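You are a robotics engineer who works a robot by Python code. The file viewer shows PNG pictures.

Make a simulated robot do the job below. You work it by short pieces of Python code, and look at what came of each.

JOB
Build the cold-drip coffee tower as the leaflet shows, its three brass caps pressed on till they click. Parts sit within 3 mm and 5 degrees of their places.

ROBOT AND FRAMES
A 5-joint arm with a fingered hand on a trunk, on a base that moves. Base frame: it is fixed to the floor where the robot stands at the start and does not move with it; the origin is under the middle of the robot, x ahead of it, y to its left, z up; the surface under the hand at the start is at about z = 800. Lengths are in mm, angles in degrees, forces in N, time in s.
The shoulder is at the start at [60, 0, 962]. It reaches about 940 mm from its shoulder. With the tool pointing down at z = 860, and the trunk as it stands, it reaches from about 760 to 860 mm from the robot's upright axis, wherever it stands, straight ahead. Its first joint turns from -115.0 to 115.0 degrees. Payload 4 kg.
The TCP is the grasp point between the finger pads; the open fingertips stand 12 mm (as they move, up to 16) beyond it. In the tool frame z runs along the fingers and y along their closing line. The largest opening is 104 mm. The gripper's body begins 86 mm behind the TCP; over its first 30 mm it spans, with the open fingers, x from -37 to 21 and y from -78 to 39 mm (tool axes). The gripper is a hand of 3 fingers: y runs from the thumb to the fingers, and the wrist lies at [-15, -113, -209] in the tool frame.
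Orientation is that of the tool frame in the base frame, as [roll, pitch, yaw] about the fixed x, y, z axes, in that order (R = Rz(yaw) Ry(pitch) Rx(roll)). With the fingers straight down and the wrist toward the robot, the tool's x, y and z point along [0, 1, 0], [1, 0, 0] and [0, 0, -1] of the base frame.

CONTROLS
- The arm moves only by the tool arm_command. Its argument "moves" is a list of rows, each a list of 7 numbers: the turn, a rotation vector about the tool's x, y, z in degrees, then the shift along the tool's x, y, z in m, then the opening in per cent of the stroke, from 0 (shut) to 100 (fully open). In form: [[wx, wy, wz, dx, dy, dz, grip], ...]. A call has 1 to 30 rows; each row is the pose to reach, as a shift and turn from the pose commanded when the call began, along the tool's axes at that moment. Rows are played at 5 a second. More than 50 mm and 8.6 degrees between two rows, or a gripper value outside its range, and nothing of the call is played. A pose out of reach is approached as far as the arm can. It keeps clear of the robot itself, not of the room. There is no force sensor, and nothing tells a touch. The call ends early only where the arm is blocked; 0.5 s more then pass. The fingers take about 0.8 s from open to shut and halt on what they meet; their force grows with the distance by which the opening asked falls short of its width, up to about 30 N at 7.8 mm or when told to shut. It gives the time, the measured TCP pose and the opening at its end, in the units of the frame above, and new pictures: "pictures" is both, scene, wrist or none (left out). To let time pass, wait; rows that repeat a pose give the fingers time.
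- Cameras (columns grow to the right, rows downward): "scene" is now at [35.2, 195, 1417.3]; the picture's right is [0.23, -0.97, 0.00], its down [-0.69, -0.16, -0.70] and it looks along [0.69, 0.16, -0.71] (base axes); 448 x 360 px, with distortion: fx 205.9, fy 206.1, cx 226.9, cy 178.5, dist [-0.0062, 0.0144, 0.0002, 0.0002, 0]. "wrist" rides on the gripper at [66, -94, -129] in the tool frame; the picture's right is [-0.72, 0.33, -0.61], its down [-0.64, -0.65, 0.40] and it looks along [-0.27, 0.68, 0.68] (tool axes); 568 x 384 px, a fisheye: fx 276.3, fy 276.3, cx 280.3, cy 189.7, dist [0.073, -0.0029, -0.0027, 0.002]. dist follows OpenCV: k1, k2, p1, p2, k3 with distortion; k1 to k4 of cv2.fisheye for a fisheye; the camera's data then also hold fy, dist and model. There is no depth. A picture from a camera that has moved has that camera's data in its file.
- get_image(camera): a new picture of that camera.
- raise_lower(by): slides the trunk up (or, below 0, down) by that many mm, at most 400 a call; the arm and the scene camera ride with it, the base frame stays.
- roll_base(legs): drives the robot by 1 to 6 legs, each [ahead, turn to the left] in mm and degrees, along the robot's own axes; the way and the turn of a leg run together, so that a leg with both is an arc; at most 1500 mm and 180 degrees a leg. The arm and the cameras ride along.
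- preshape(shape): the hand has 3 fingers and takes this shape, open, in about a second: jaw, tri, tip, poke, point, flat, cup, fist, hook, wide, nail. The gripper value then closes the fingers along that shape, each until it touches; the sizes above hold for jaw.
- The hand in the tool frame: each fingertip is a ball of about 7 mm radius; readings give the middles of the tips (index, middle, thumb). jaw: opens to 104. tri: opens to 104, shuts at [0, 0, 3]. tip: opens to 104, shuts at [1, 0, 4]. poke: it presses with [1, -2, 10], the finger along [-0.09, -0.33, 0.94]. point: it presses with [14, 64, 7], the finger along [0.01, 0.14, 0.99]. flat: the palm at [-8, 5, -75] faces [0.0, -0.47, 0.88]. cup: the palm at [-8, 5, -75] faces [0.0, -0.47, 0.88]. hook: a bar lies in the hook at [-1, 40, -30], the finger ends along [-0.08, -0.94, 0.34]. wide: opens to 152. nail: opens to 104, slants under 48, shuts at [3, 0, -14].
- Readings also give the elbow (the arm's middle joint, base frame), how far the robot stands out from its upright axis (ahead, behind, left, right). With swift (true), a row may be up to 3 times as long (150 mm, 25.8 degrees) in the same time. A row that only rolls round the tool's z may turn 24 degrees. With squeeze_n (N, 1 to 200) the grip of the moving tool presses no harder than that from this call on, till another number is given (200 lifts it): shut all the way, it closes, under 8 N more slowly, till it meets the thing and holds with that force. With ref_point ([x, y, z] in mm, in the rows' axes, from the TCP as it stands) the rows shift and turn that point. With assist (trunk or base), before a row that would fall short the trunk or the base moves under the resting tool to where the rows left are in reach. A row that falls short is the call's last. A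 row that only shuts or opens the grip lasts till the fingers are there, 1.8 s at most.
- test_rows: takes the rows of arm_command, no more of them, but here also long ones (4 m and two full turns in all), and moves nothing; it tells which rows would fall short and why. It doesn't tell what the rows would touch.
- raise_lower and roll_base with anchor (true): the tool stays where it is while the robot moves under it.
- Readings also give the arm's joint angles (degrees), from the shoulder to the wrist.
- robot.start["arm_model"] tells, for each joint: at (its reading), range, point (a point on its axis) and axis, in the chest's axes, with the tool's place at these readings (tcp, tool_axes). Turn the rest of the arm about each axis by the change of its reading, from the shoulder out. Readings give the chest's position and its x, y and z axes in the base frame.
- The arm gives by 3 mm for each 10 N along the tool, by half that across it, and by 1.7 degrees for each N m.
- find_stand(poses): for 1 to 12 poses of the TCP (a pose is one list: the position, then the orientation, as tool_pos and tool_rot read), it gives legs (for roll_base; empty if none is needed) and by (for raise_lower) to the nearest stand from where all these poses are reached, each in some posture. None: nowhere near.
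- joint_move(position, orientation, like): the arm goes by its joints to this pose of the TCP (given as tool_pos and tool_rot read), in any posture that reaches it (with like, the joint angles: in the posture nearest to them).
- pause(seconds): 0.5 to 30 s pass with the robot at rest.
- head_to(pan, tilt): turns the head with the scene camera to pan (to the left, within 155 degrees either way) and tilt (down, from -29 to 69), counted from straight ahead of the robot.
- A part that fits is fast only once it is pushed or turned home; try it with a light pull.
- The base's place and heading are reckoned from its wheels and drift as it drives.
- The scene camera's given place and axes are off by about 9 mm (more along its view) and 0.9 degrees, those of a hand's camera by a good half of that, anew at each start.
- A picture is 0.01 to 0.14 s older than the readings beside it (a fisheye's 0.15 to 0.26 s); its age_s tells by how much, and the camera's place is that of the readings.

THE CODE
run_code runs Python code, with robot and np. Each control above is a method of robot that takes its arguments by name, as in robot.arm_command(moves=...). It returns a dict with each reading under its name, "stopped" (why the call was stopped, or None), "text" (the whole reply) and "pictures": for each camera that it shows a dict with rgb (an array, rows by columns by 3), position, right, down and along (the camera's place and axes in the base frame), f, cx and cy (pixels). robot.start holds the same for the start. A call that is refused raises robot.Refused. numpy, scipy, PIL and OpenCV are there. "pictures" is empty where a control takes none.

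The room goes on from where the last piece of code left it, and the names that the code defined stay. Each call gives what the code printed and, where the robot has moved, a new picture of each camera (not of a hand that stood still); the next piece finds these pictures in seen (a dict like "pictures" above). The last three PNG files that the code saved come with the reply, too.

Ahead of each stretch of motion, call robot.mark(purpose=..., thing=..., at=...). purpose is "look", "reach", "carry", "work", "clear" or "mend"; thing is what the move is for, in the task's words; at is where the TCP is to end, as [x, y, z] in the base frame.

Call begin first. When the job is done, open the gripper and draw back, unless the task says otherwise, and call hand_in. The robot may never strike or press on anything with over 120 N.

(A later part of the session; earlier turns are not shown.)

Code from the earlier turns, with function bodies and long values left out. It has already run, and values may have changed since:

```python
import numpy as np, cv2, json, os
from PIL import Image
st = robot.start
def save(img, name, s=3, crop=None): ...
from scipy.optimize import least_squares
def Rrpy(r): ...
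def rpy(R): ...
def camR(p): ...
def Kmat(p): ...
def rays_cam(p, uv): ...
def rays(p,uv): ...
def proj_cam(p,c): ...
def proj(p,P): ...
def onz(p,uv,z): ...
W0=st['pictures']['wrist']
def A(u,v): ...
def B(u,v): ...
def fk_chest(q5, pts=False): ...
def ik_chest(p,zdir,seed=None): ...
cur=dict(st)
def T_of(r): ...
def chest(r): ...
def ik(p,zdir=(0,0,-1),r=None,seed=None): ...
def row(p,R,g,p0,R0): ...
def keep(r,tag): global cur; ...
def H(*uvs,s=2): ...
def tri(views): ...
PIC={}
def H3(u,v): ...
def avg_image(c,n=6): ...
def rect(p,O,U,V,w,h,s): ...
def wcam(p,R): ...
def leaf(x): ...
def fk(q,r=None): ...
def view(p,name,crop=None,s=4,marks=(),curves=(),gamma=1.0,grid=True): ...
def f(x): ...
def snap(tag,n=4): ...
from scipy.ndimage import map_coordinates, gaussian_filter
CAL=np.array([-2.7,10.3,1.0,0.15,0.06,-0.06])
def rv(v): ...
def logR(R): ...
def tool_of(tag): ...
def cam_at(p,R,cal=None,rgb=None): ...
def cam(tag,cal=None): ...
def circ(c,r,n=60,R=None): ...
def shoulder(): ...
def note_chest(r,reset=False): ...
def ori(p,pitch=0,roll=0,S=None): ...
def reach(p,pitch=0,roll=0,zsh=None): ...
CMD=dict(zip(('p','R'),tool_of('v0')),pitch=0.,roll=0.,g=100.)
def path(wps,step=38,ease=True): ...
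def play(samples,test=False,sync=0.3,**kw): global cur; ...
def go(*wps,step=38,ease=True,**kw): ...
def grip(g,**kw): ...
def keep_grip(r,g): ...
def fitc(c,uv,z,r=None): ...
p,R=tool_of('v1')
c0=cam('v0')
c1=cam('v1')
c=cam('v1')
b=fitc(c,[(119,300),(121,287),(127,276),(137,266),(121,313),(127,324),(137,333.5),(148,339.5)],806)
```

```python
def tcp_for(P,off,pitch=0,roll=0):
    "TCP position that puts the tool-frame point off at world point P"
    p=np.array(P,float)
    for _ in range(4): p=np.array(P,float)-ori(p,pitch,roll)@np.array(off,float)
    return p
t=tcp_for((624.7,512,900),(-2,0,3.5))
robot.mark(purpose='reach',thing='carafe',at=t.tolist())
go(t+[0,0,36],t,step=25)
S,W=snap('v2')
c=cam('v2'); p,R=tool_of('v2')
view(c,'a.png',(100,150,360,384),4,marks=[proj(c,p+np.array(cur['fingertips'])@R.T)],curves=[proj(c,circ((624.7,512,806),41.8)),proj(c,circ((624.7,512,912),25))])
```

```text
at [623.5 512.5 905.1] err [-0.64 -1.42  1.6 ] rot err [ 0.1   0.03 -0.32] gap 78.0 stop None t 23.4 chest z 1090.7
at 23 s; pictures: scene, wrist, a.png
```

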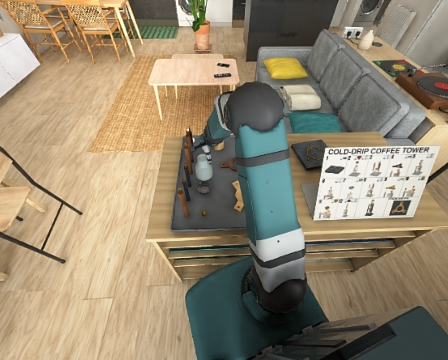

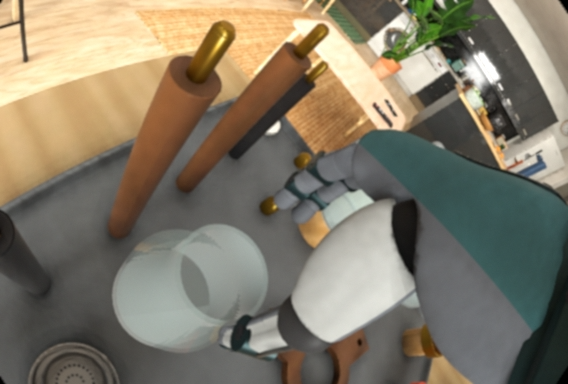

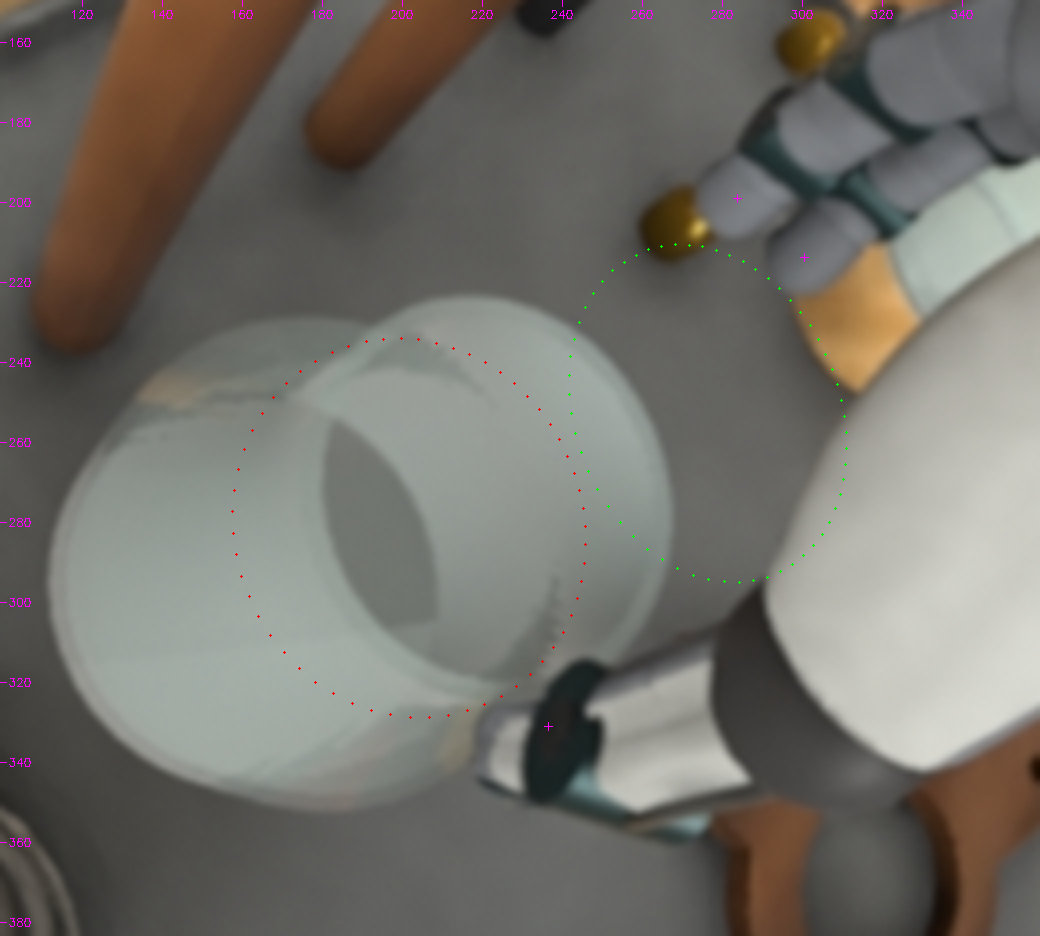

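```python
ims=[view(PIC[t]['scene'],None,(165,110,255,210),5) for t in ('v0','v1','v2')]
Image.fromarray(np.hstack(ims)).save('a.png')
print(fitc(c,[(112,295),(114,280),(121,266),(114,310),(121,324),(133,336),(148,343)],806))
for z in (905,912,920): print(z,fitc(c,[(267.3,278),(264,258),(254,241),(238,228),(219,223),(202,226.5),(265,297),(258,310),(177,268),(180,290),(192,309),(210,321)],z))
```

```text
[586.57 527.35  38.85]
905 [593.75 524.26  26.59]
912 [590.06 525.7   25.14]
920 [585.85 527.35  23.47]
at 23 s; pictures: a.png
```

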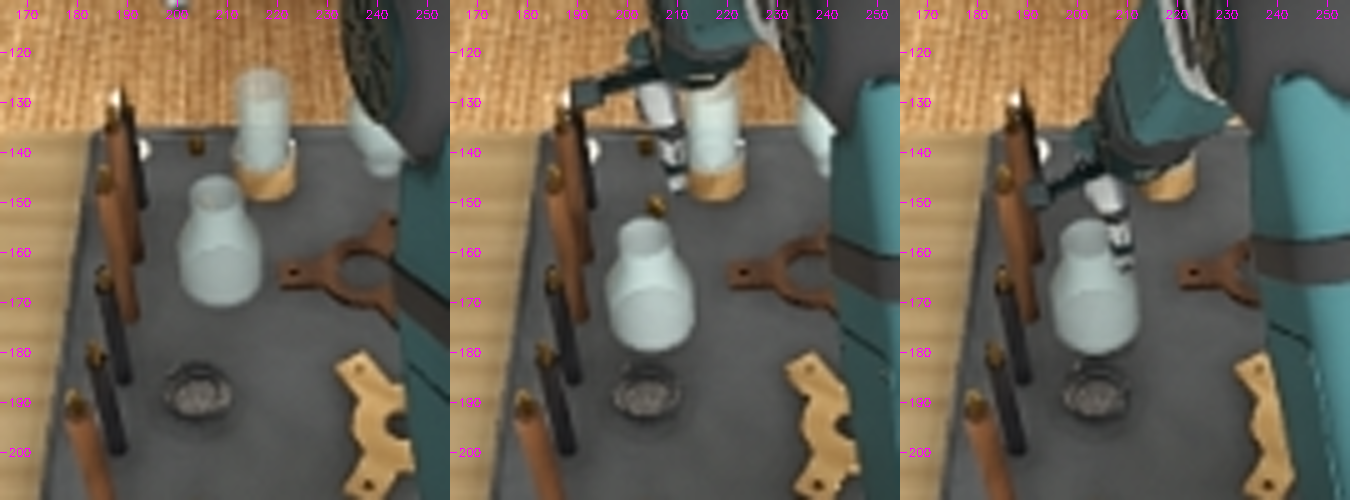

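```python
def look(tag,n=3,wait=0.5):
    if wait: r=keep(robot.pause(seconds=wait),'pause'); note_chest(r)
    snap(tag,n); return cam(tag)
c=look('v2b'); print(cur['tool_pos'],cur['tool_rot'],PIC['v2b']['wrist']['age_s'])
d=np.abs(PIC['v2b']['wrist']['rgb'].astype(int)-PIC['v2']['wrist']['rgb']).sum(2); print(d.mean(),d.max())
print(fitc(c,[(112,295),(114,280),(121,266),(114,310),(121,324),(133,336),(148,343)],806,41.8))
view(c,'a.png',(100,200,300,370),6,curves=[proj(c,circ((589.8,526,806),41.8)),proj(c,circ((589.8,526,912),25))])
```

```text
[623.4, 512.5, 905.3] [-180.0, -0.1, 105.9] 0.207
11.072471941021126 425
[589.71 526.06  41.8 ]
at 24 s; pictures: scene, wrist, a.png
```

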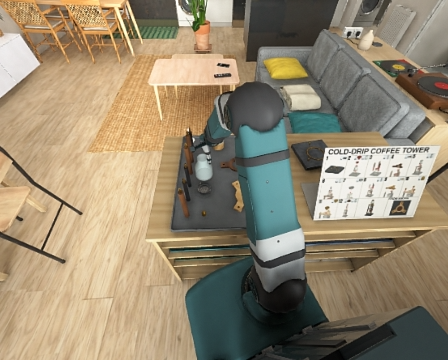

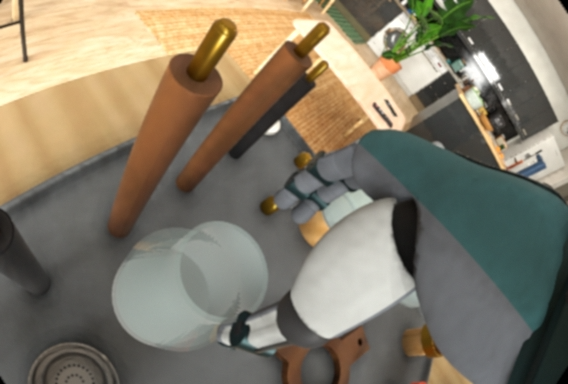

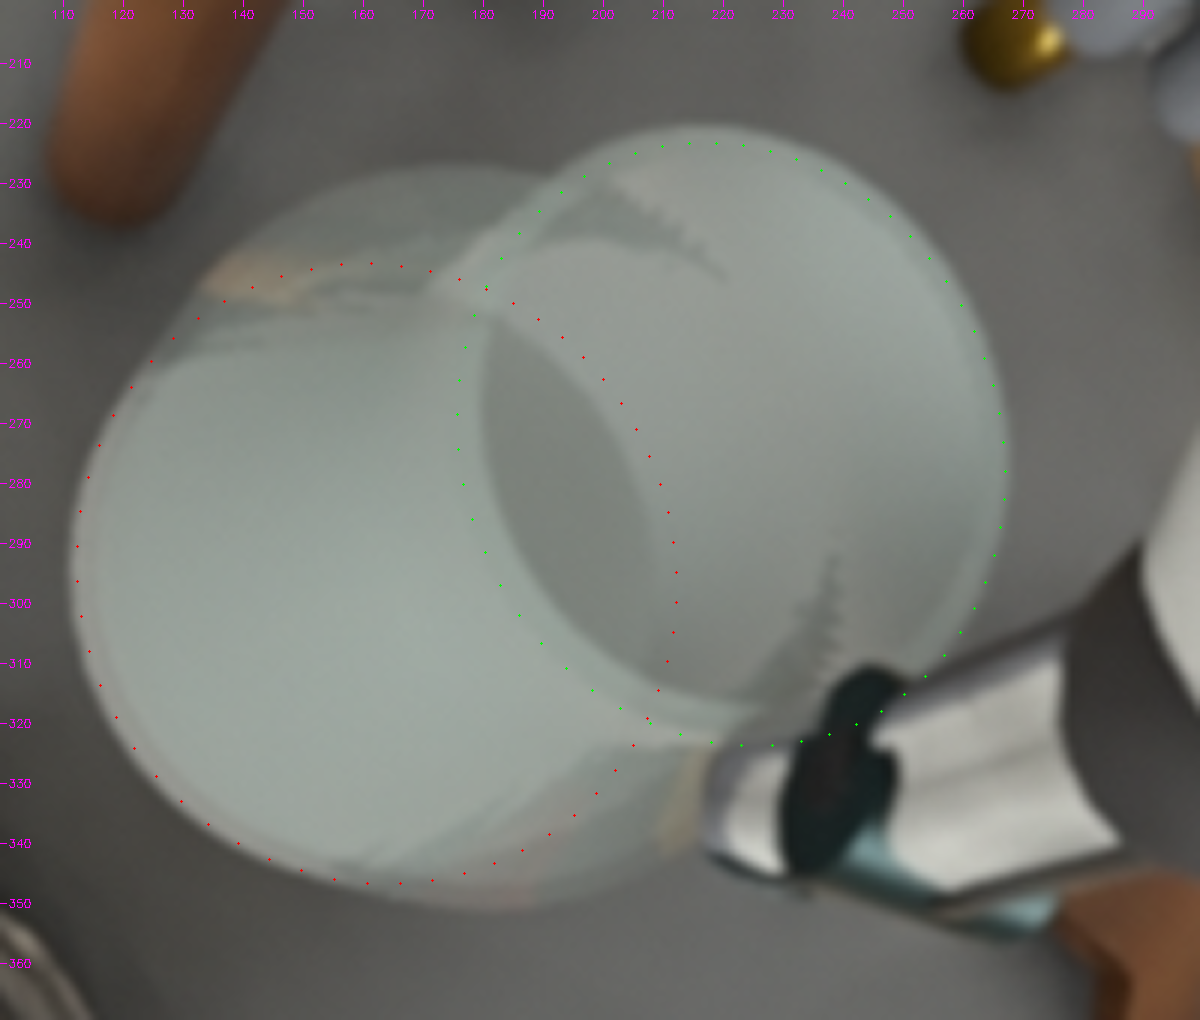

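```python
t=tcp_for((589.5,526.5,900),(-2,0,3.5))
robot.mark(purpose='mend',thing='carafe',at=(t+[0,0,36]).tolist())
p=CMD['p']
go(p+[-1,-4,10],p+[-1,-4,36],t+[0,0,36],step=22)
c=look('v3'); p,R=tool_of('v3')
view(c,'a.png',(120,190,300,370),6,curves=[proj(c,circ((589.5,526.5,806),41.8)),proj(c,circ((589.5,526.5,912),25))],marks=[proj(c,p+np.array(cur['fingertips'])@R.T)])
```

```text
at [590.6 530.4 940.1] err [1.74 2.01 0.6 ] rot err [ 0.06 -0.19 -0.05] gap 78.9 stop None t 25.5 chest z 1090.7
at 26 s; pictures: scene, wrist, a.png
```

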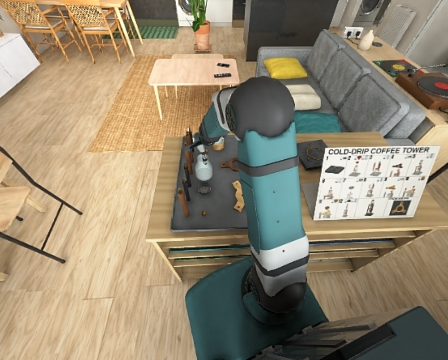

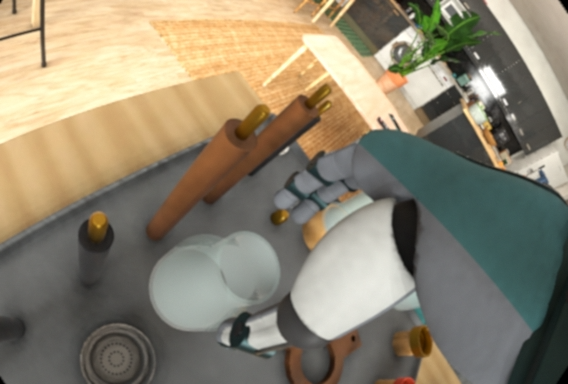

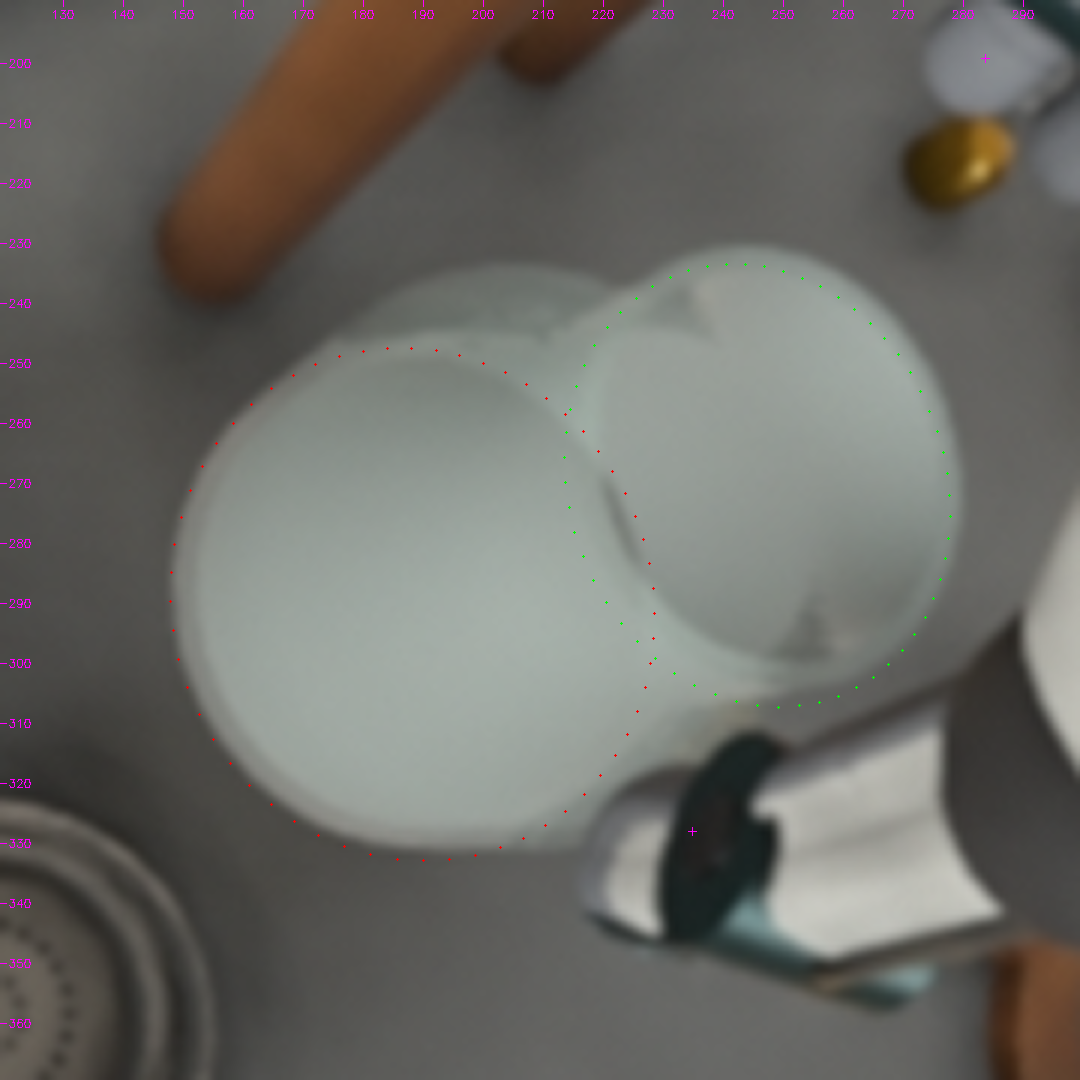

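```python
t=tcp_for((590.5,527.6,900),(-2,0,3.5))
robot.mark(purpose='reach',thing='carafe',at=t.tolist())
go(t,step=20,sync=0.15)
grip(30,squeeze_n=20)
c=look('v4'); p,R=tool_of('v4'); print(p,cur['fingertips'],cur['finger_gap'])
view(c,'a.png',(150,170,350,370),5,curves=[proj(c,circ((590.5,527.6,806),41.8)),proj(c,circ((590.5,527.6,912),25))],marks=[proj(c,p+np.array(cur['fingertips'])@R.T)])
```

```text
at [589.4 529.2 902.8] err [-0.46 -0.29 -0.7 ] rot err [ 0.03 -0.09 -0.13] gap 78.9 stop None t 27.1 chest z 1090.7
gap 36.8 tips [[7.0, 24.6, 4.3], [-10.8, 23.0, 3.4], [-0.3, -29.4, 3.3]] pos [589.4, 529.1, 902.9] [179.9, 0.0, 108.4] None
[589.62 528.9  903.09] [[7.0, 24.6, 4.3], [-10.8, 23.0, 3.4], [-0.3, -29.4, 3.3]] 35.7
at 29 s; pictures: scene, wrist, a.png
```

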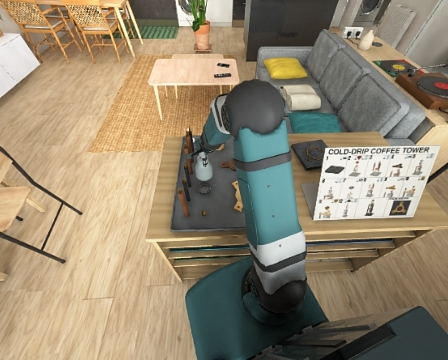

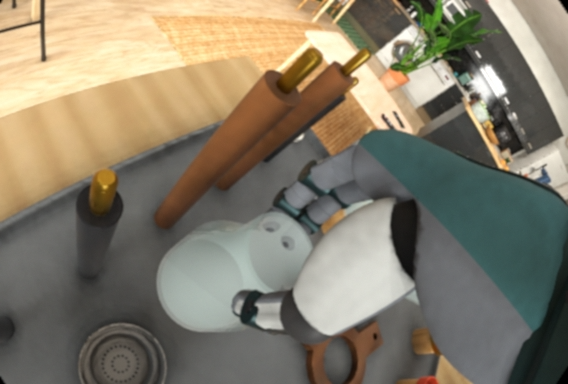

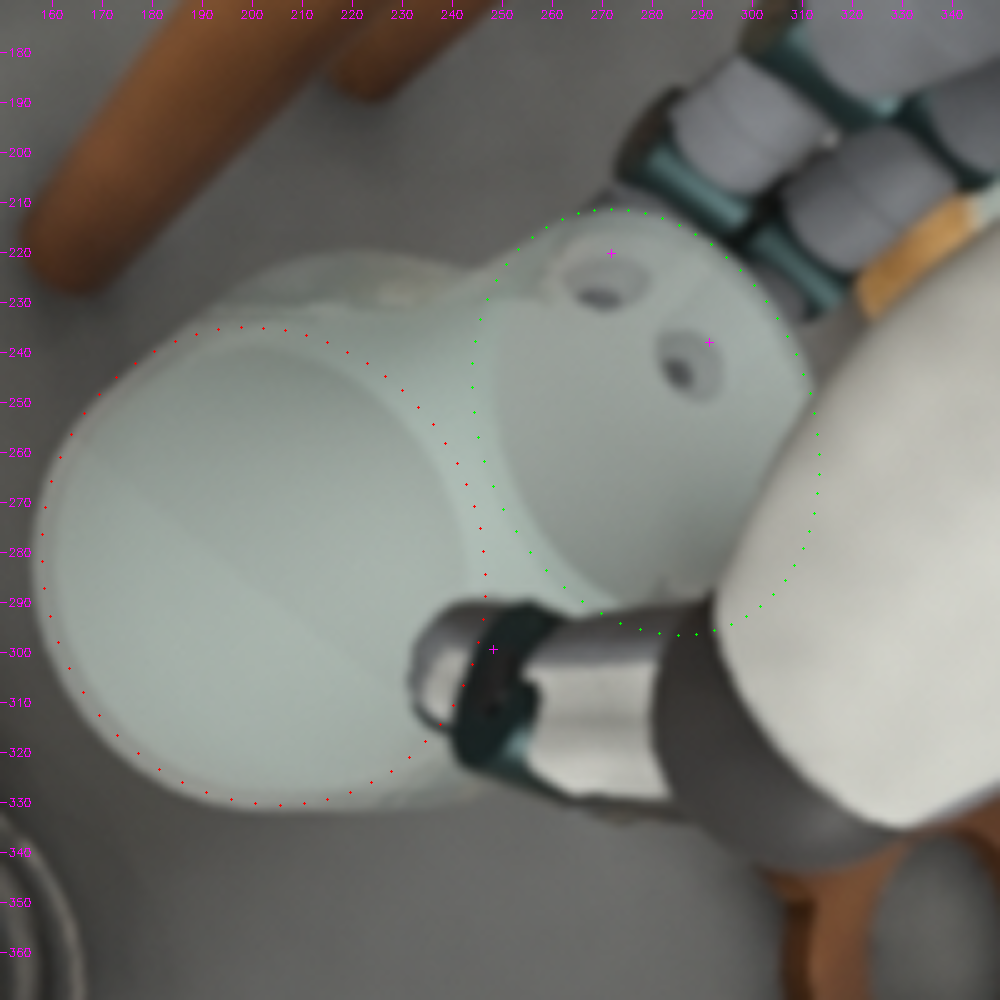

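```python
robot.mark(purpose='carry',thing='carafe',at=[719,-35,915])
p=CMD['p']
go(p+[0,0,60],(640,400,1060),(690,200,1060),step=36,sync=0.15)
c=look('v5'); p,R=tool_of('v5'); print(p,cur['fingertips'],cur['finger_gap'])
p4,R4=tool_of('v4'); car=R4.T@(np.array([590.5,527.6,806])-p4); print(car)
view(c,'a.png',(20,130,380,384),3.5,curves=[proj(c,circ(p+R@car,41.8)),proj(c,circ(p+R@car+[0,0,106],25))])
```

```text
at [ 689.5  201.2 1059.3] err [-0.5  1.2 -0.7] rot err [-0.05  0.22  0.07] gap 35.6 stop None t 32.6 chest z 1090.7
[ 688.64  199.97 1059.47] [[5.7, 25.5, 3.8], [-10.8, 23.0, 3.4], [-0.3, -29.4, 3.3]] 35.6
[-1.52  0.02 97.09]
at 33 s; pictures: scene, wrist, a.png
```

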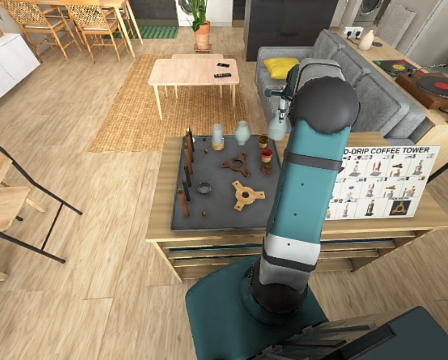

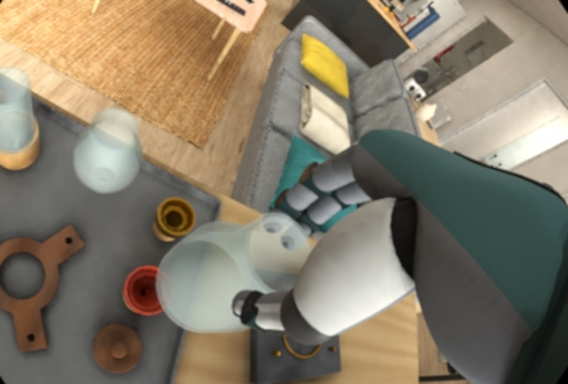

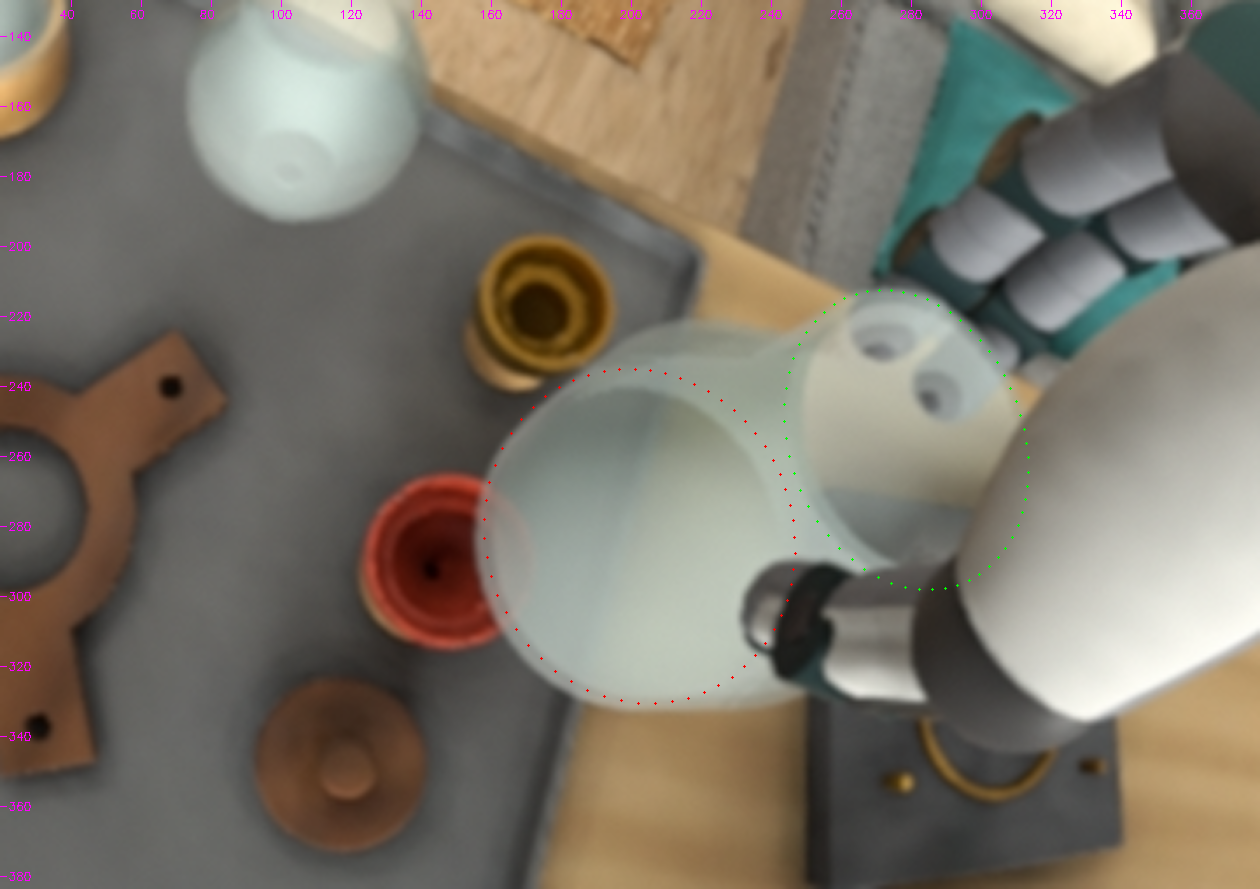

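```python
for z in (815,822,830):
    print(z,fitc(c,[(284,337),(287.5,347),(294,354),(303,357),(312,354),(318,348),(321,343)],z),onz(c,[(275,353),(330.5,348.5)],z)[:,:2].tolist())
p,R=T_of(st); cs=cam_at(p,R,rgb=W0['rgb'])
for z in (815,822,830):
    print(z,fitc(cs,[(140,285),(148,262),(170,250),(195,256),(212,280),(209,310),(184,327),(155,317)],z),onz(cs,[(196,234),(117.5,297),(216,331.5)],z)[:,:2].tolist())
view(cs,'a.png',(70,180,270,380),5)
```

```text
815 [707.17 -50.99  46.4 ] [[658.1057888702737, 2.783898804570242], [685.5442649747625, -121.73431954334427]]
822 [705.59 -44.76  45.53] [[657.4488526070063, 8.01210736068873], [684.3715738329756, -114.1655699771153]]
830 [703.79 -37.63  44.53] [[656.6980683061291, 13.987202853395615], [683.0313553852191, -105.51557047285365]]
815 [696.19  -7.45  47.1 ] [[768.8934917713034, 10.338820965155797], [645.5592261898722, 46.111097460727045], [674.6620181540119, -76.48566943686292]]
822 [694.17  -5.87  46.11] [[765.3386512456591, 11.542256414491177], [644.6073113360119, 46.559571777488955], [673.095899259069, -73.44983409491412]]
830 [691.86  -4.06  44.97] [[761.2759763592085, 12.917611213731618], [643.5194086458856, 47.07211385378828], [671.3060490934201, -69.98030798982977]]
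at 33 s; pictures: a.png
```

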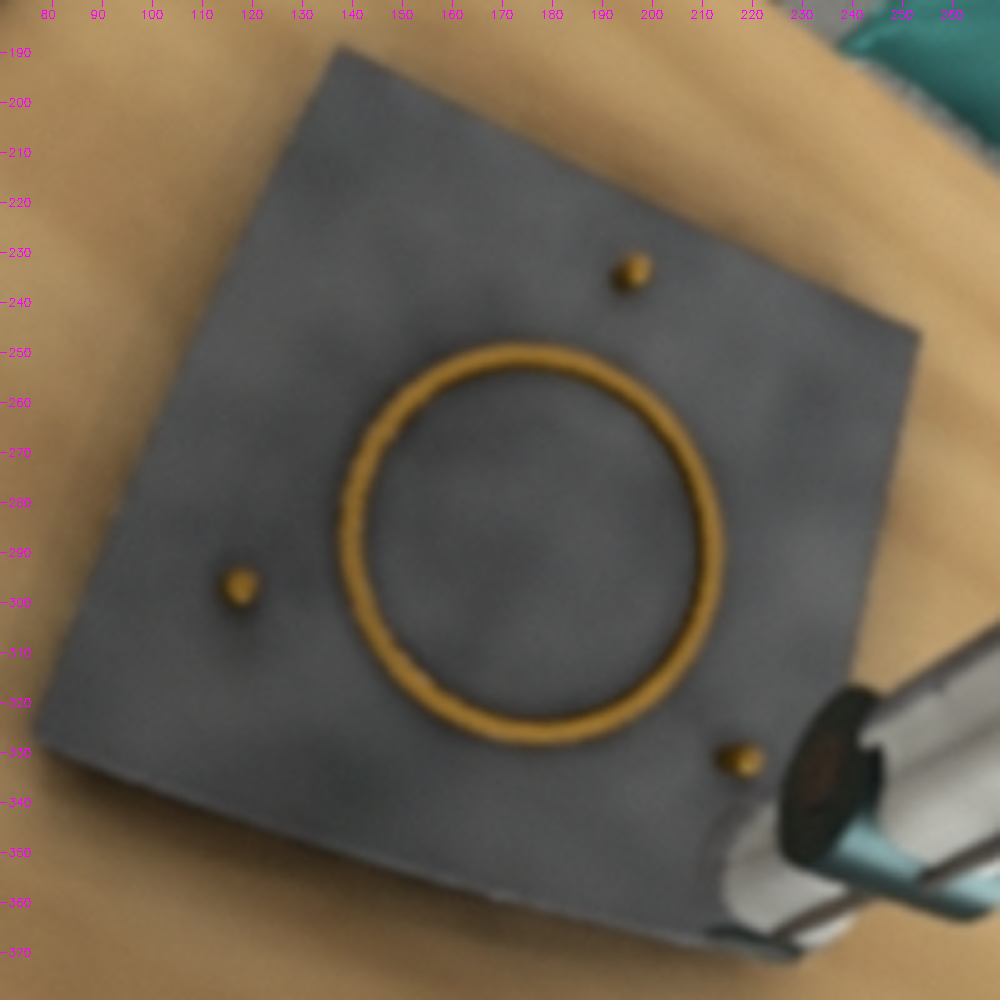

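```python
go((704,-52,1045),step=38,sync=0.15)
c=look('v6',n=8); p,R=tool_of('v6')
view(c,'a.png',(60,170,300,384),5,curves=[proj(c,circ((706,-47,820),46)),proj(c,circ(p+R@car,41.8))])
```

```text
at [ 704.5  -54.6 1045.9] err [ 0.5 -2.6  0.9] rot err [-0.05 -0.08  0.01] gap 35.5 stop None t 35.4 chest z 1090.7
at 36 s; pictures: scene, wrist, a.png
```

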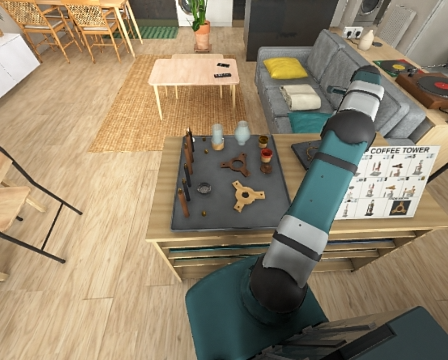

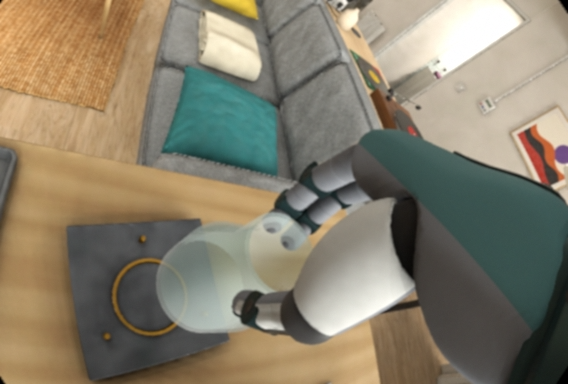

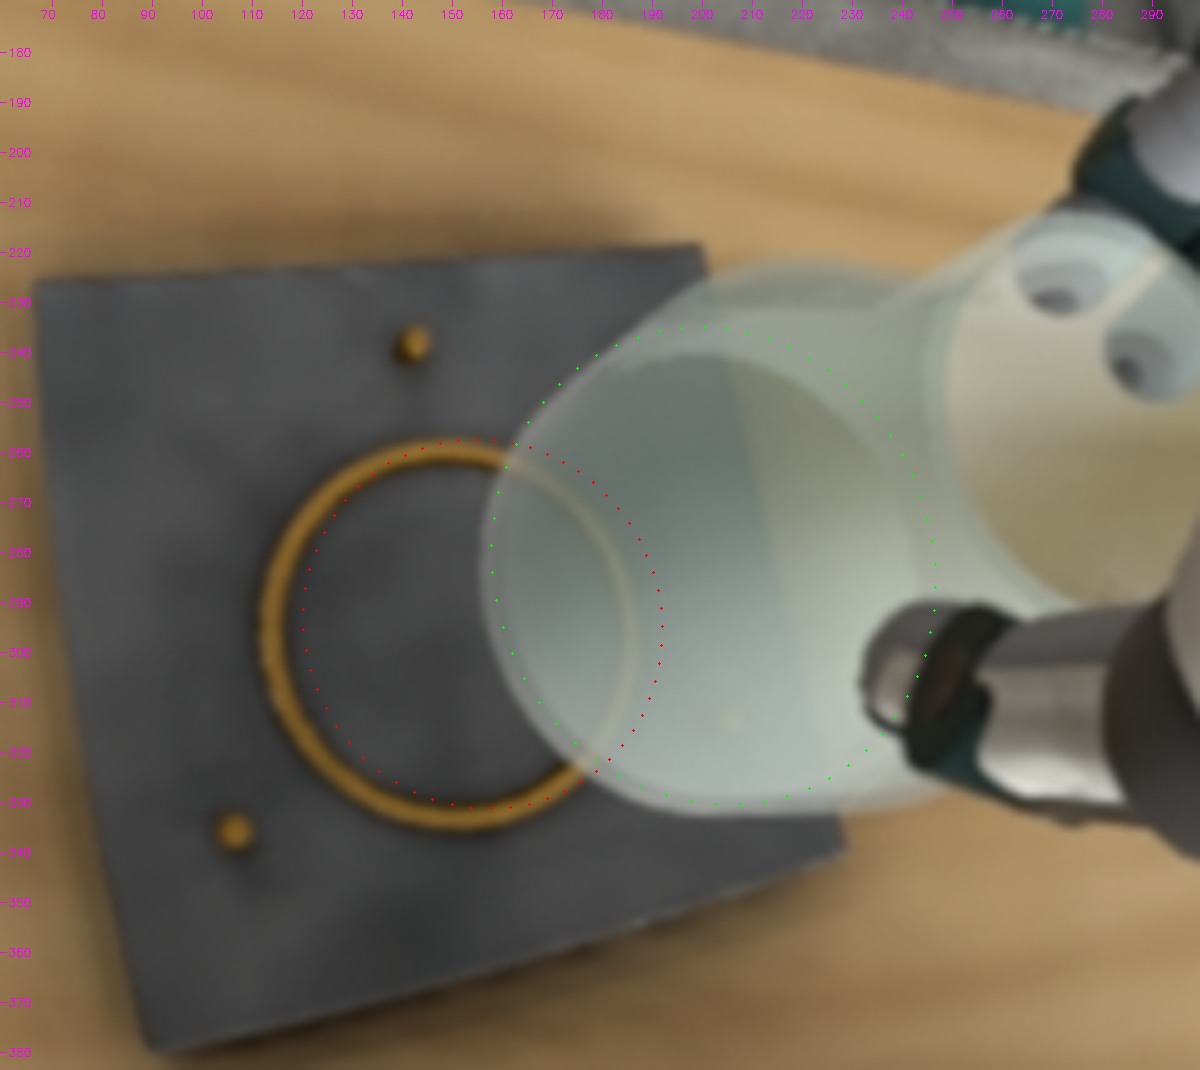

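```python
def handmask():
    m=np.full((384,568),255,np.uint8)
    cv2.fillPoly(m,[np.array([(150,384),(150,260),(190,210),(260,190),(290,150),(345,120),(400,115),(500,145),(568,180),(568,384)])],0)
    for cx,cy in [(0,0),(568,0),(0,384),(568,384)]: cv2.circle(m,(cx,cy),36,0,-1)
    return m
sift=cv2.SIFT_create(contrastThreshold=0.015,edgeThreshold=8); FE={}
def feats(tag):
    if tag not in FE:
        g=cv2.cvtColor(PIC[tag]['wrist']['rgb'],cv2.COLOR_RGB2GRAY); k,d=sift.detectAndCompute(g,handmask())
        FE[tag]=(np.array([x.pt for x in k])-0.25,d)
    return FE[tag]
def epi(ca,cb,a,b):
    da=rays(ca,a); db=rays(cb,b); t=cb['position']-ca['position']; t=t/np.linalg.norm(t)
    n=np.cross(t,da); m=np.cross(t,db)
    return np.sum(n*db,1)/np.sqrt(np.sum(n*n,1)+np.sum(m*m,1)+1e-9)*276
def match(ta,tb,th=3.5):
    ka,da=feats(ta); kb,db=feats(tb)
    ms=cv2.BFMatcher().knnMatch(da,db,k=2); ms=[m for m,n in ms if m.distance<0.72*n.distance]
    if len(ms)<8: return None
    a=ka[[m.queryIdx for m in ms]]; b=kb[[m.trainIdx for m in ms]]
    ok=np.abs(epi(cam(ta),cam(tb),a,b))<th
    return (a[ok],b[ok]) if ok.sum()>=8 else None
def calib(tags,pairs,tipobs,verbose=True):
    M={k:match(*k) for k in pairs}; M={k:v for k,v in M.items() if v is not None}
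    base={t:tool_of(t) for t in tags}
    def f(x):
        cal=x[:6]; out=[cal[:3]/6,cal[3:]/0.5]; C={}
        for i,t in enumerate(tags):
            d=x[6+6*i:12+6*i]; C[t]=cam_at(base[t][0]+d[:3],rv(d[3:])@base[t][1],cal); out+= [d[:3]/0.6,d[3:]/0.08]
        for (ta,tb),(a,b) in M.items():
            e=epi(C[ta],C[tb],a,b)/0.35; out.append(e/np.sqrt(1+e*e/4)**1)
        ct=cam_at(np.zeros(3),np.eye(3),cal)
        for P,uv,sg in tipobs: out.append((proj(ct,P)[0]-uv)/sg)
        return np.concatenate(out)
    s=least_squares(f,np.r_[CAL,np.zeros(6*len(tags))])
    sd=np.sqrt(np.diag(np.linalg.inv(s.jac.T@s.jac)))
    if verbose:
        print({k:len(v[0]) for k,v in M.items()}); print('cal',s.x[:6],'sd',sd[:6]); print(s.x[6:].reshape(-1,6)); print('tips',s.fun[-2*len(tipobs):])
    return s
TIPOBS=[((6,59,3.3),(289.5,186.5),1),((-11,59,4.2),(305.8,201.7),1),((0,-59.6,2),(223.5,353),4),((5.8,45.9,4.1),(283.3,199.5),1),((-11,45.9,4.1),(300.8,213.8),1)]
tags=['v0','v2b','v3','v4','v5','v6']
import itertools
s=calib(tags,list(itertools.combinations(tags,2)),TIPOBS)
```

```text
{('v0', 'v2b'): 92, ('v0', 'v3'): 169, ('v0', 'v4'): 138, ('v0', 'v5'): 131, ('v0', 'v6'): 11, ('v2b', 'v3'): 179, ('v2b', 'v4'): 207, ('v2b', 'v5'): 9, ('v3', 'v4'): 302, ('v5', 'v6'): 180}
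cal [-1.82 11.28 -1.34 -0.41 -0.25  0.34] sd [1.06 2.   1.91 0.19 0.17 0.16]
[[-0.13 -0.07  0.07  0.05 -0.08 -0.01]
 [ 0.27  0.58 -0.33 -0.04  0.05 -0.01]
 [-0.51 -0.1  -0.25 -0.01 -0.   -0.07]
 [ 0.29 -0.48  0.46 -0.02  0.08  0.04]
 [ 0.15  0.06  0.1   0.02 -0.07  0.03]
 [-0.07 -0.   -0.05 -0.01  0.04  0.01]]
tips [ 0.37  0.13 -0.58 -0.19  0.8  -0.67  0.42 -0.06 -0.3   0.16]
at 36 s; pictures: none, as the robot has not moved
```

```python
def adopt(s,tags):
    global CAL
    base={t:tool_of(t) for t in tags}; CAL=s.x[:6].copy()
    for i,t in enumerate(tags):
        d=s.x[6+6*i:12+6*i]; PIC[t]['pose']=(base[t][0]+d[:3],rv(d[3:])@base[t][1])
adopt(s,tags)
def chan(rgb,kind):
    f=rgb.astype(float)
    return {'g':f.mean(2),'y':f[...,0]-f[...,2],'r':f[...,0]-f[...,1],'R':f[...,0],'c':f[...,1]-f[...,0]}[kind]
def snap_curve(c,P,kind='g',mode='edge',w=4,sign=0,minr=3,closed=True,sig=0.5):
    "find image points near the projected curve P along its normals; sign>0: value falls outward"
    uv=proj(c,P); t=np.roll(uv,-1,0)-np.roll(uv,1,0) if closed else np.gradient(uv,axis=0)
    n=np.c_[t[:,1],-t[:,0]]; n/=np.linalg.norm(n,axis=1,keepdims=True)
    if closed and np.mean(np.sum(n*(uv-uv.mean(0)),1))<0: n=-n
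    I=gaussian_filter(chan(c['rgb'],kind),sig); ss=np.arange(-w,w+.01,0.1); out=[];ok=[]
    for u,m in zip(uv,n):
        q=u+ss[:,None]*m; v=map_coordinates(I,[q[:,1],q[:,0]],order=3,mode='nearest',prefilter=False)
        if mode=='edge':
            g=-np.gradient(v,ss); g=np.abs(g) if sign==0 else g*sign
        else: g=v-np.interp(ss,ss[[0,-1]],v[[0,-1]])
        k=np.argmax(g); out.append(q[k]); ok.append(0<k<len(ss)-1 and g[k]>minr and 1<u[0]<566 and 1<u[1]<382)
    return np.array(out),np.array(ok)
def fit_multi(obs,x0,free=(0,1,2,3)):
    "horizontal circle x,y,z,r from (camera, image points) pairs"
    x0=np.array(x0,float); free=list(free)
    def f(y):
        x=x0.copy(); x[free]=y
        return np.concatenate([np.linalg.norm(onz(c,uv,x[2])[:,:2]-x[:2],axis=1)-x[3] for c,uv in obs])
    s=least_squares(f,x0[free],loss='soft_l1',f_scale=0.4); x=x0.copy(); x[free]=s.x
    return x,np.sqrt(np.mean(s.fun**2))
c5,c6=cam('v5'),cam('v6')
x=fitc(c6,[(114,295),(148,259.5),(186,298),(151,333)],820); print(x)
u6,ok=snap_curve(c6,circ((x[0],x[1],820),x[2]),'y','ridge',w=4); u6=u6[ok]
x5=fitc(c5,[(284,337),(287.5,347),(294,354),(303,357),(312,354),(318,348),(321,343)],820)
u5,ok=snap_curve(c5,circ((x5[0],x5[1],820),x5[2]),'y','ridge',w=3,minr=20); u5=u5[ok&(u5[:,1]>338+0.15*(u5[:,0]-284))]
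RING,e=fit_multi([(c5,u5),(c6,u6)],[x[0],x[1],820,46]); print('ring',RING,e,len(u5),len(u6))
print('pin2 tip',tri([(c5,(277,353)),(c6,(106.7,336))]),'corner',tri([(c5,(340.5,370.5)),(c6,(229.3,339.8))]))
p6,R6=tool_of('v6')
P=circ(p6+R6@car,41.8); u,ok=snap_curve(c6,P,'g',sign=1,w=3); sel=ok&(u[:,0]<186)&(u[:,1]>255)
for dz in (95,97,99):
    x,e=fit_multi([(c6,u[sel])],np.r_[(p6+R6@car)[:2],p6[2]-dz,41.8],(0,1,3)); print(dz,x,e,R6.T@(x[:3]-p6))
view(c6,'a.png',(100,220,260,345),7,curves=[u6,u[sel],proj(c6,circ(RING[:3],RING[3]))])
```

```text
[702.11 -36.44  45.47]
ring [700.76 -33.81 830.62  44.1 ] 0.2702985425001562 22 60
pin2 tip [653.69  17.79 836.28] corner [ 642.56 -137.61  826.56]
95 [705.6  -58.11 951.56  45.63] 0.2534517479907824 [-2.6   2.63 95.01]
97 [705.92 -59.01 949.56  46.03] 0.25578289313188146 [-3.2   3.38 97.01]
99 [706.24 -59.92 947.56  46.44] 0.2581167064891292 [-3.79  4.13 99.01]
at 36 s; pictures: a.png
```

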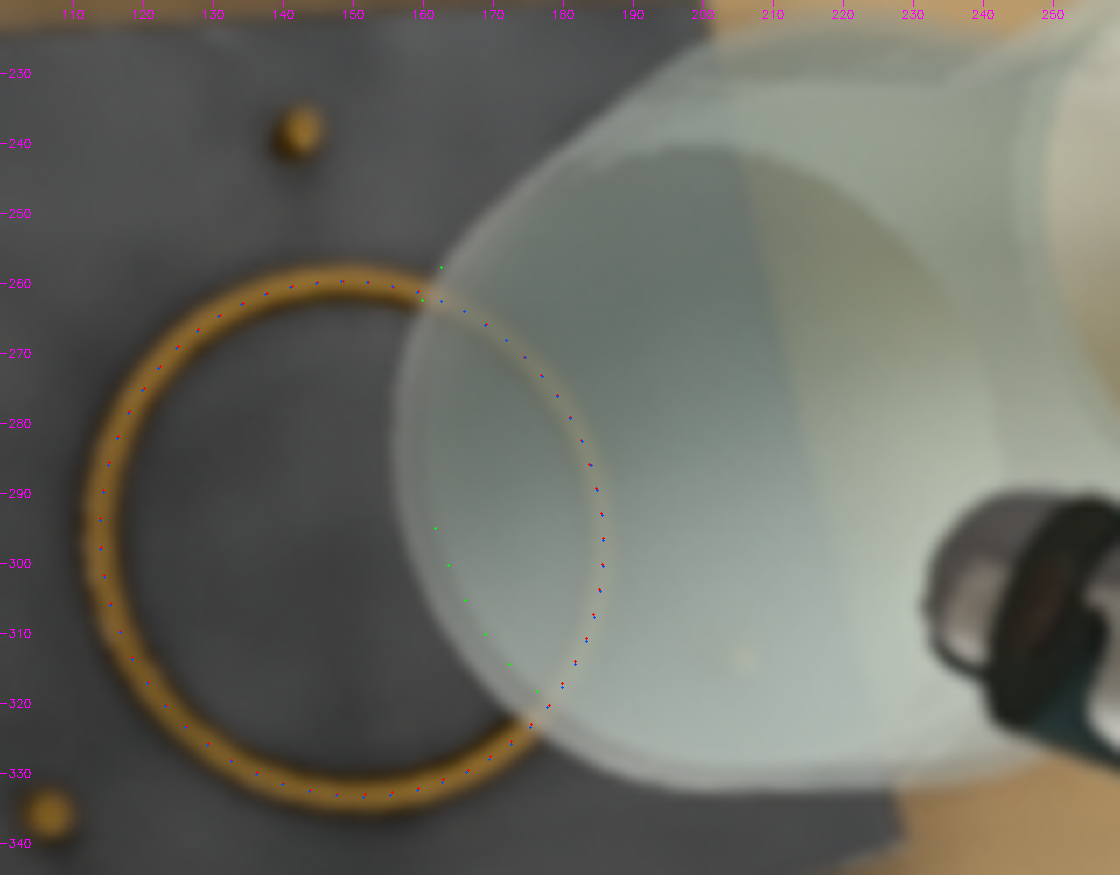

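```python
def arc_fit(tags,x0,kind='g',sign=0,half=75,free=(0,1,2,3),w=3,iters=3,show=None,minr=2,near=True,cams=None):
    "fit the bottom (near side) or top outline circle of an upright round thing in several views"
    x=np.array(x0,float); cams=cams or [cam(t) for t in tags]
    for it in range(iters):
        obs=[]
        for c in cams:
            P=circ(x[:3],x[3],72); d=c['position'][:2]-x[:2]; d/=np.linalg.norm(d)
            sel=((P[:,:2]-x[:2])@d/x[3])*(1 if near else -1)>=np.cos(np.radians(half))-1e-9
            u,ok=snap_curve(c,P,kind,sign=sign,w=w if it==0 else 2,minr=minr); obs.append((c,u[ok&sel]))
        x,e=fit_multi([o for o in obs if len(o[1])],x,free)
    if show:
        ims=[]
        for c,u in obs:
            uv=proj(c,circ(x[:3],x[3],40)); m=uv.mean(0); h=max(16,np.ptp(uv,axis=0).max()*0.75)
            a=view(c,None,(m[0]-h,m[1]-h,m[0]+h,m[1]+h),max(2,int(190/h)),curves=[uv,u],grid=False); ims.append(cv2.resize(a,(380,380)))
        Image.fromarray(np.hstack(ims)).save(show)
    return x,round(e,2),[len(o[1]) for o in obs]
print(arc_fit(['v0','v2b','v3','v4'],(594,590,810,10),'r',sign=1,half=70,show='a.png',minr=1))
print(arc_fit(['v0','v2b','v4'],(670,592,810,10),'r',sign=1,half=70,minr=1))
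print(arc_fit(['v3','v4'],(590.5,527.6,809,41),'g',sign=1,half=60,show='b.png'))
def blob(c,uv,kind='g',sign=-1,r=4):
    I=gaussian_filter(chan(c['rgb'],kind),0.5)*sign; u=np.array(uv,float)
    for _ in range(5):
        yy,xx=np.mgrid[int(u[1])-r-2:int(u[1])+r+3,int(u[0])-r-2:int(u[0])+r+3]; ok=(yy>=0)&(yy<384)&(xx>=0)&(xx<568); yy=yy[ok];xx=xx[ok]
        d=np.hypot(xx-u[0],yy-u[1]); v=I[yy,xx]; bg=np.median(v[(d>r)&(d<r+2)]); pk=v[d<=r].max()
        wgt=np.clip(v-(bg+0.35*(pk-bg)),0,None)*(d<=r); u=np.array([(wgt*xx).sum(),(wgt*yy).sum()])/wgt.sum()
    return u
c0=cam('v0'); h=tri([(c0,blob(c0,(246,367),r=3)),(c5,blob(c5,(68.5,240)))]); print('D far hole',h)
for t in ('v2b','v3','v4'):
    c=cam(t); u=proj(c,h)[0]; print(t,u,blob(c,u)-u)
```

```text
(array([592.55, 592.69, 807.8 ,   9.04]), np.float64(0.51), [28, 28, 28, 28])
(array([665.31, 592.7 , 808.96,   7.05]), np.float64(0.44), [28, 28, 22])
(array([564.76, 536.74, 869.19,  31.52]), np.float64(0.28), [24, 15])
D far hole [701.84 335.28 823.58]
v2b [360.81 341.63] [-1.18  0.1 ]
v3 [354.07 338.08] [-1.24  0.18]
v4 [375.96 335.58] [-1.21  0.55]
at 36 s; pictures: a.png, b.png
```

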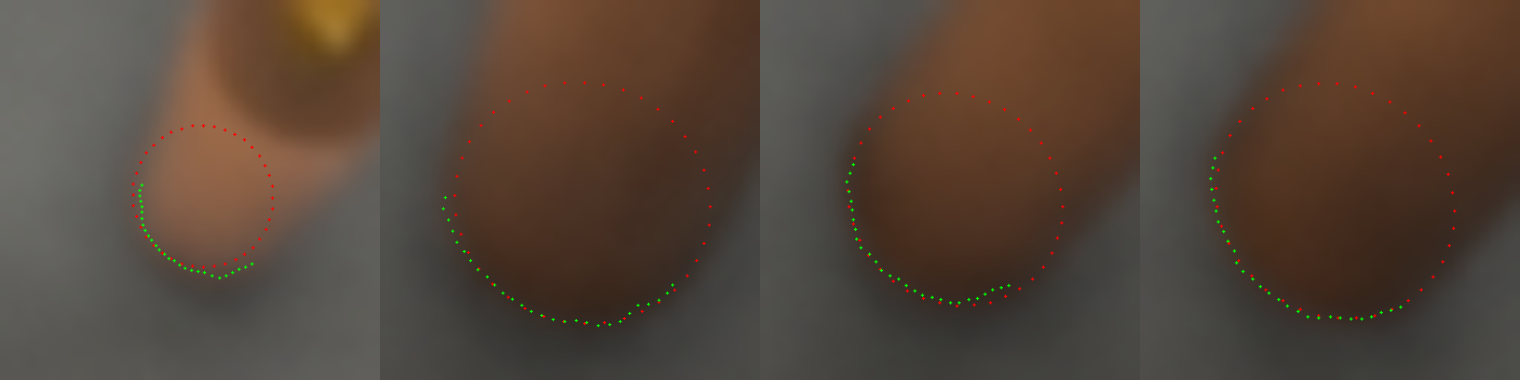

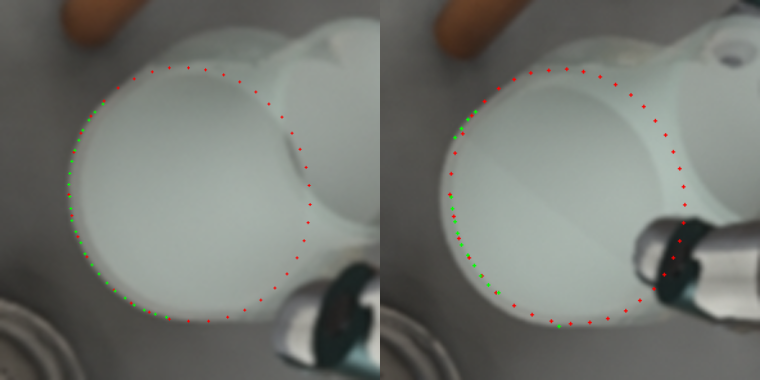

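```python
zb=p6[2]-94
x=fitc(c6,[(155.5,284),(156.3,273),(159.5,263),(157.5,297),(162,308.5),(168,317.5),(178,326),(190,331.5)],zb); print(x,R6.T@(np.r_[x[:2],zb]-p6))
u,ok=snap_curve(c6,circ(np.r_[x[:2],zb],x[2],120),'g',sign=1,w=2); sel=ok&(u[:,0]<192)&(u[:,1]>264)
xo,e=fit_multi([(c6,u[sel])],np.r_[x[:2],zb,x[2]],(0,1,3)); print('outer',xo,e,R6.T@(xo[:3]-p6))
xi=fitc(c6,[(160,285),(198,240),(215,244),(229,255),(238,270),(243,287),(166,308),(180,322),(197,327.5)],zb+3); print('inner',xi,R6.T@(np.r_[xi[:2],zb+3]-p6))
view(c6,'a.png',(140,220,260,345),8,curves=[proj(c6,circ(xo[:3],xo[3])),proj(c6,circ(np.r_[xi[:2],zb+3],xi[2]))])
car=0.5*(R6.T@(xo[:3]-p6)+R6.T@(np.r_[xi[:2],zb]-p6)); print(car)
t=tcp_for((RING[0],RING[1],840),car)
go(t+[0,0,50],t,step=30,sync=0.15)
c=look('v7',n=6); p,R=tool_of('v7')
view(c,'b.png',(130,220,270,355),7,curves=[proj(c,circ(RING[:3],RING[3])),proj(c,circ(p+R@car,41))])
```

```text
[700.48 -50.95  41.22] [ 0.75 -5.51 93.99]
outer [700.61 -50.3  952.56  40.53] 0.061790584952802964 [ 1.37 -5.74 93.99]
inner [700.77 -49.78  37.59] [ 1.89 -5.87 90.99]
[ 1.63 -5.81 93.99]
at [705.2 -39.3 933.3] err [ 0.31 -1.09 -0.69] rot err [ 0.05  0.09 -0.13] gap 35.5 stop None t 37.6 chest z 1090.7
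at 38 s; pictures: scene, wrist, a.png, b.png
```

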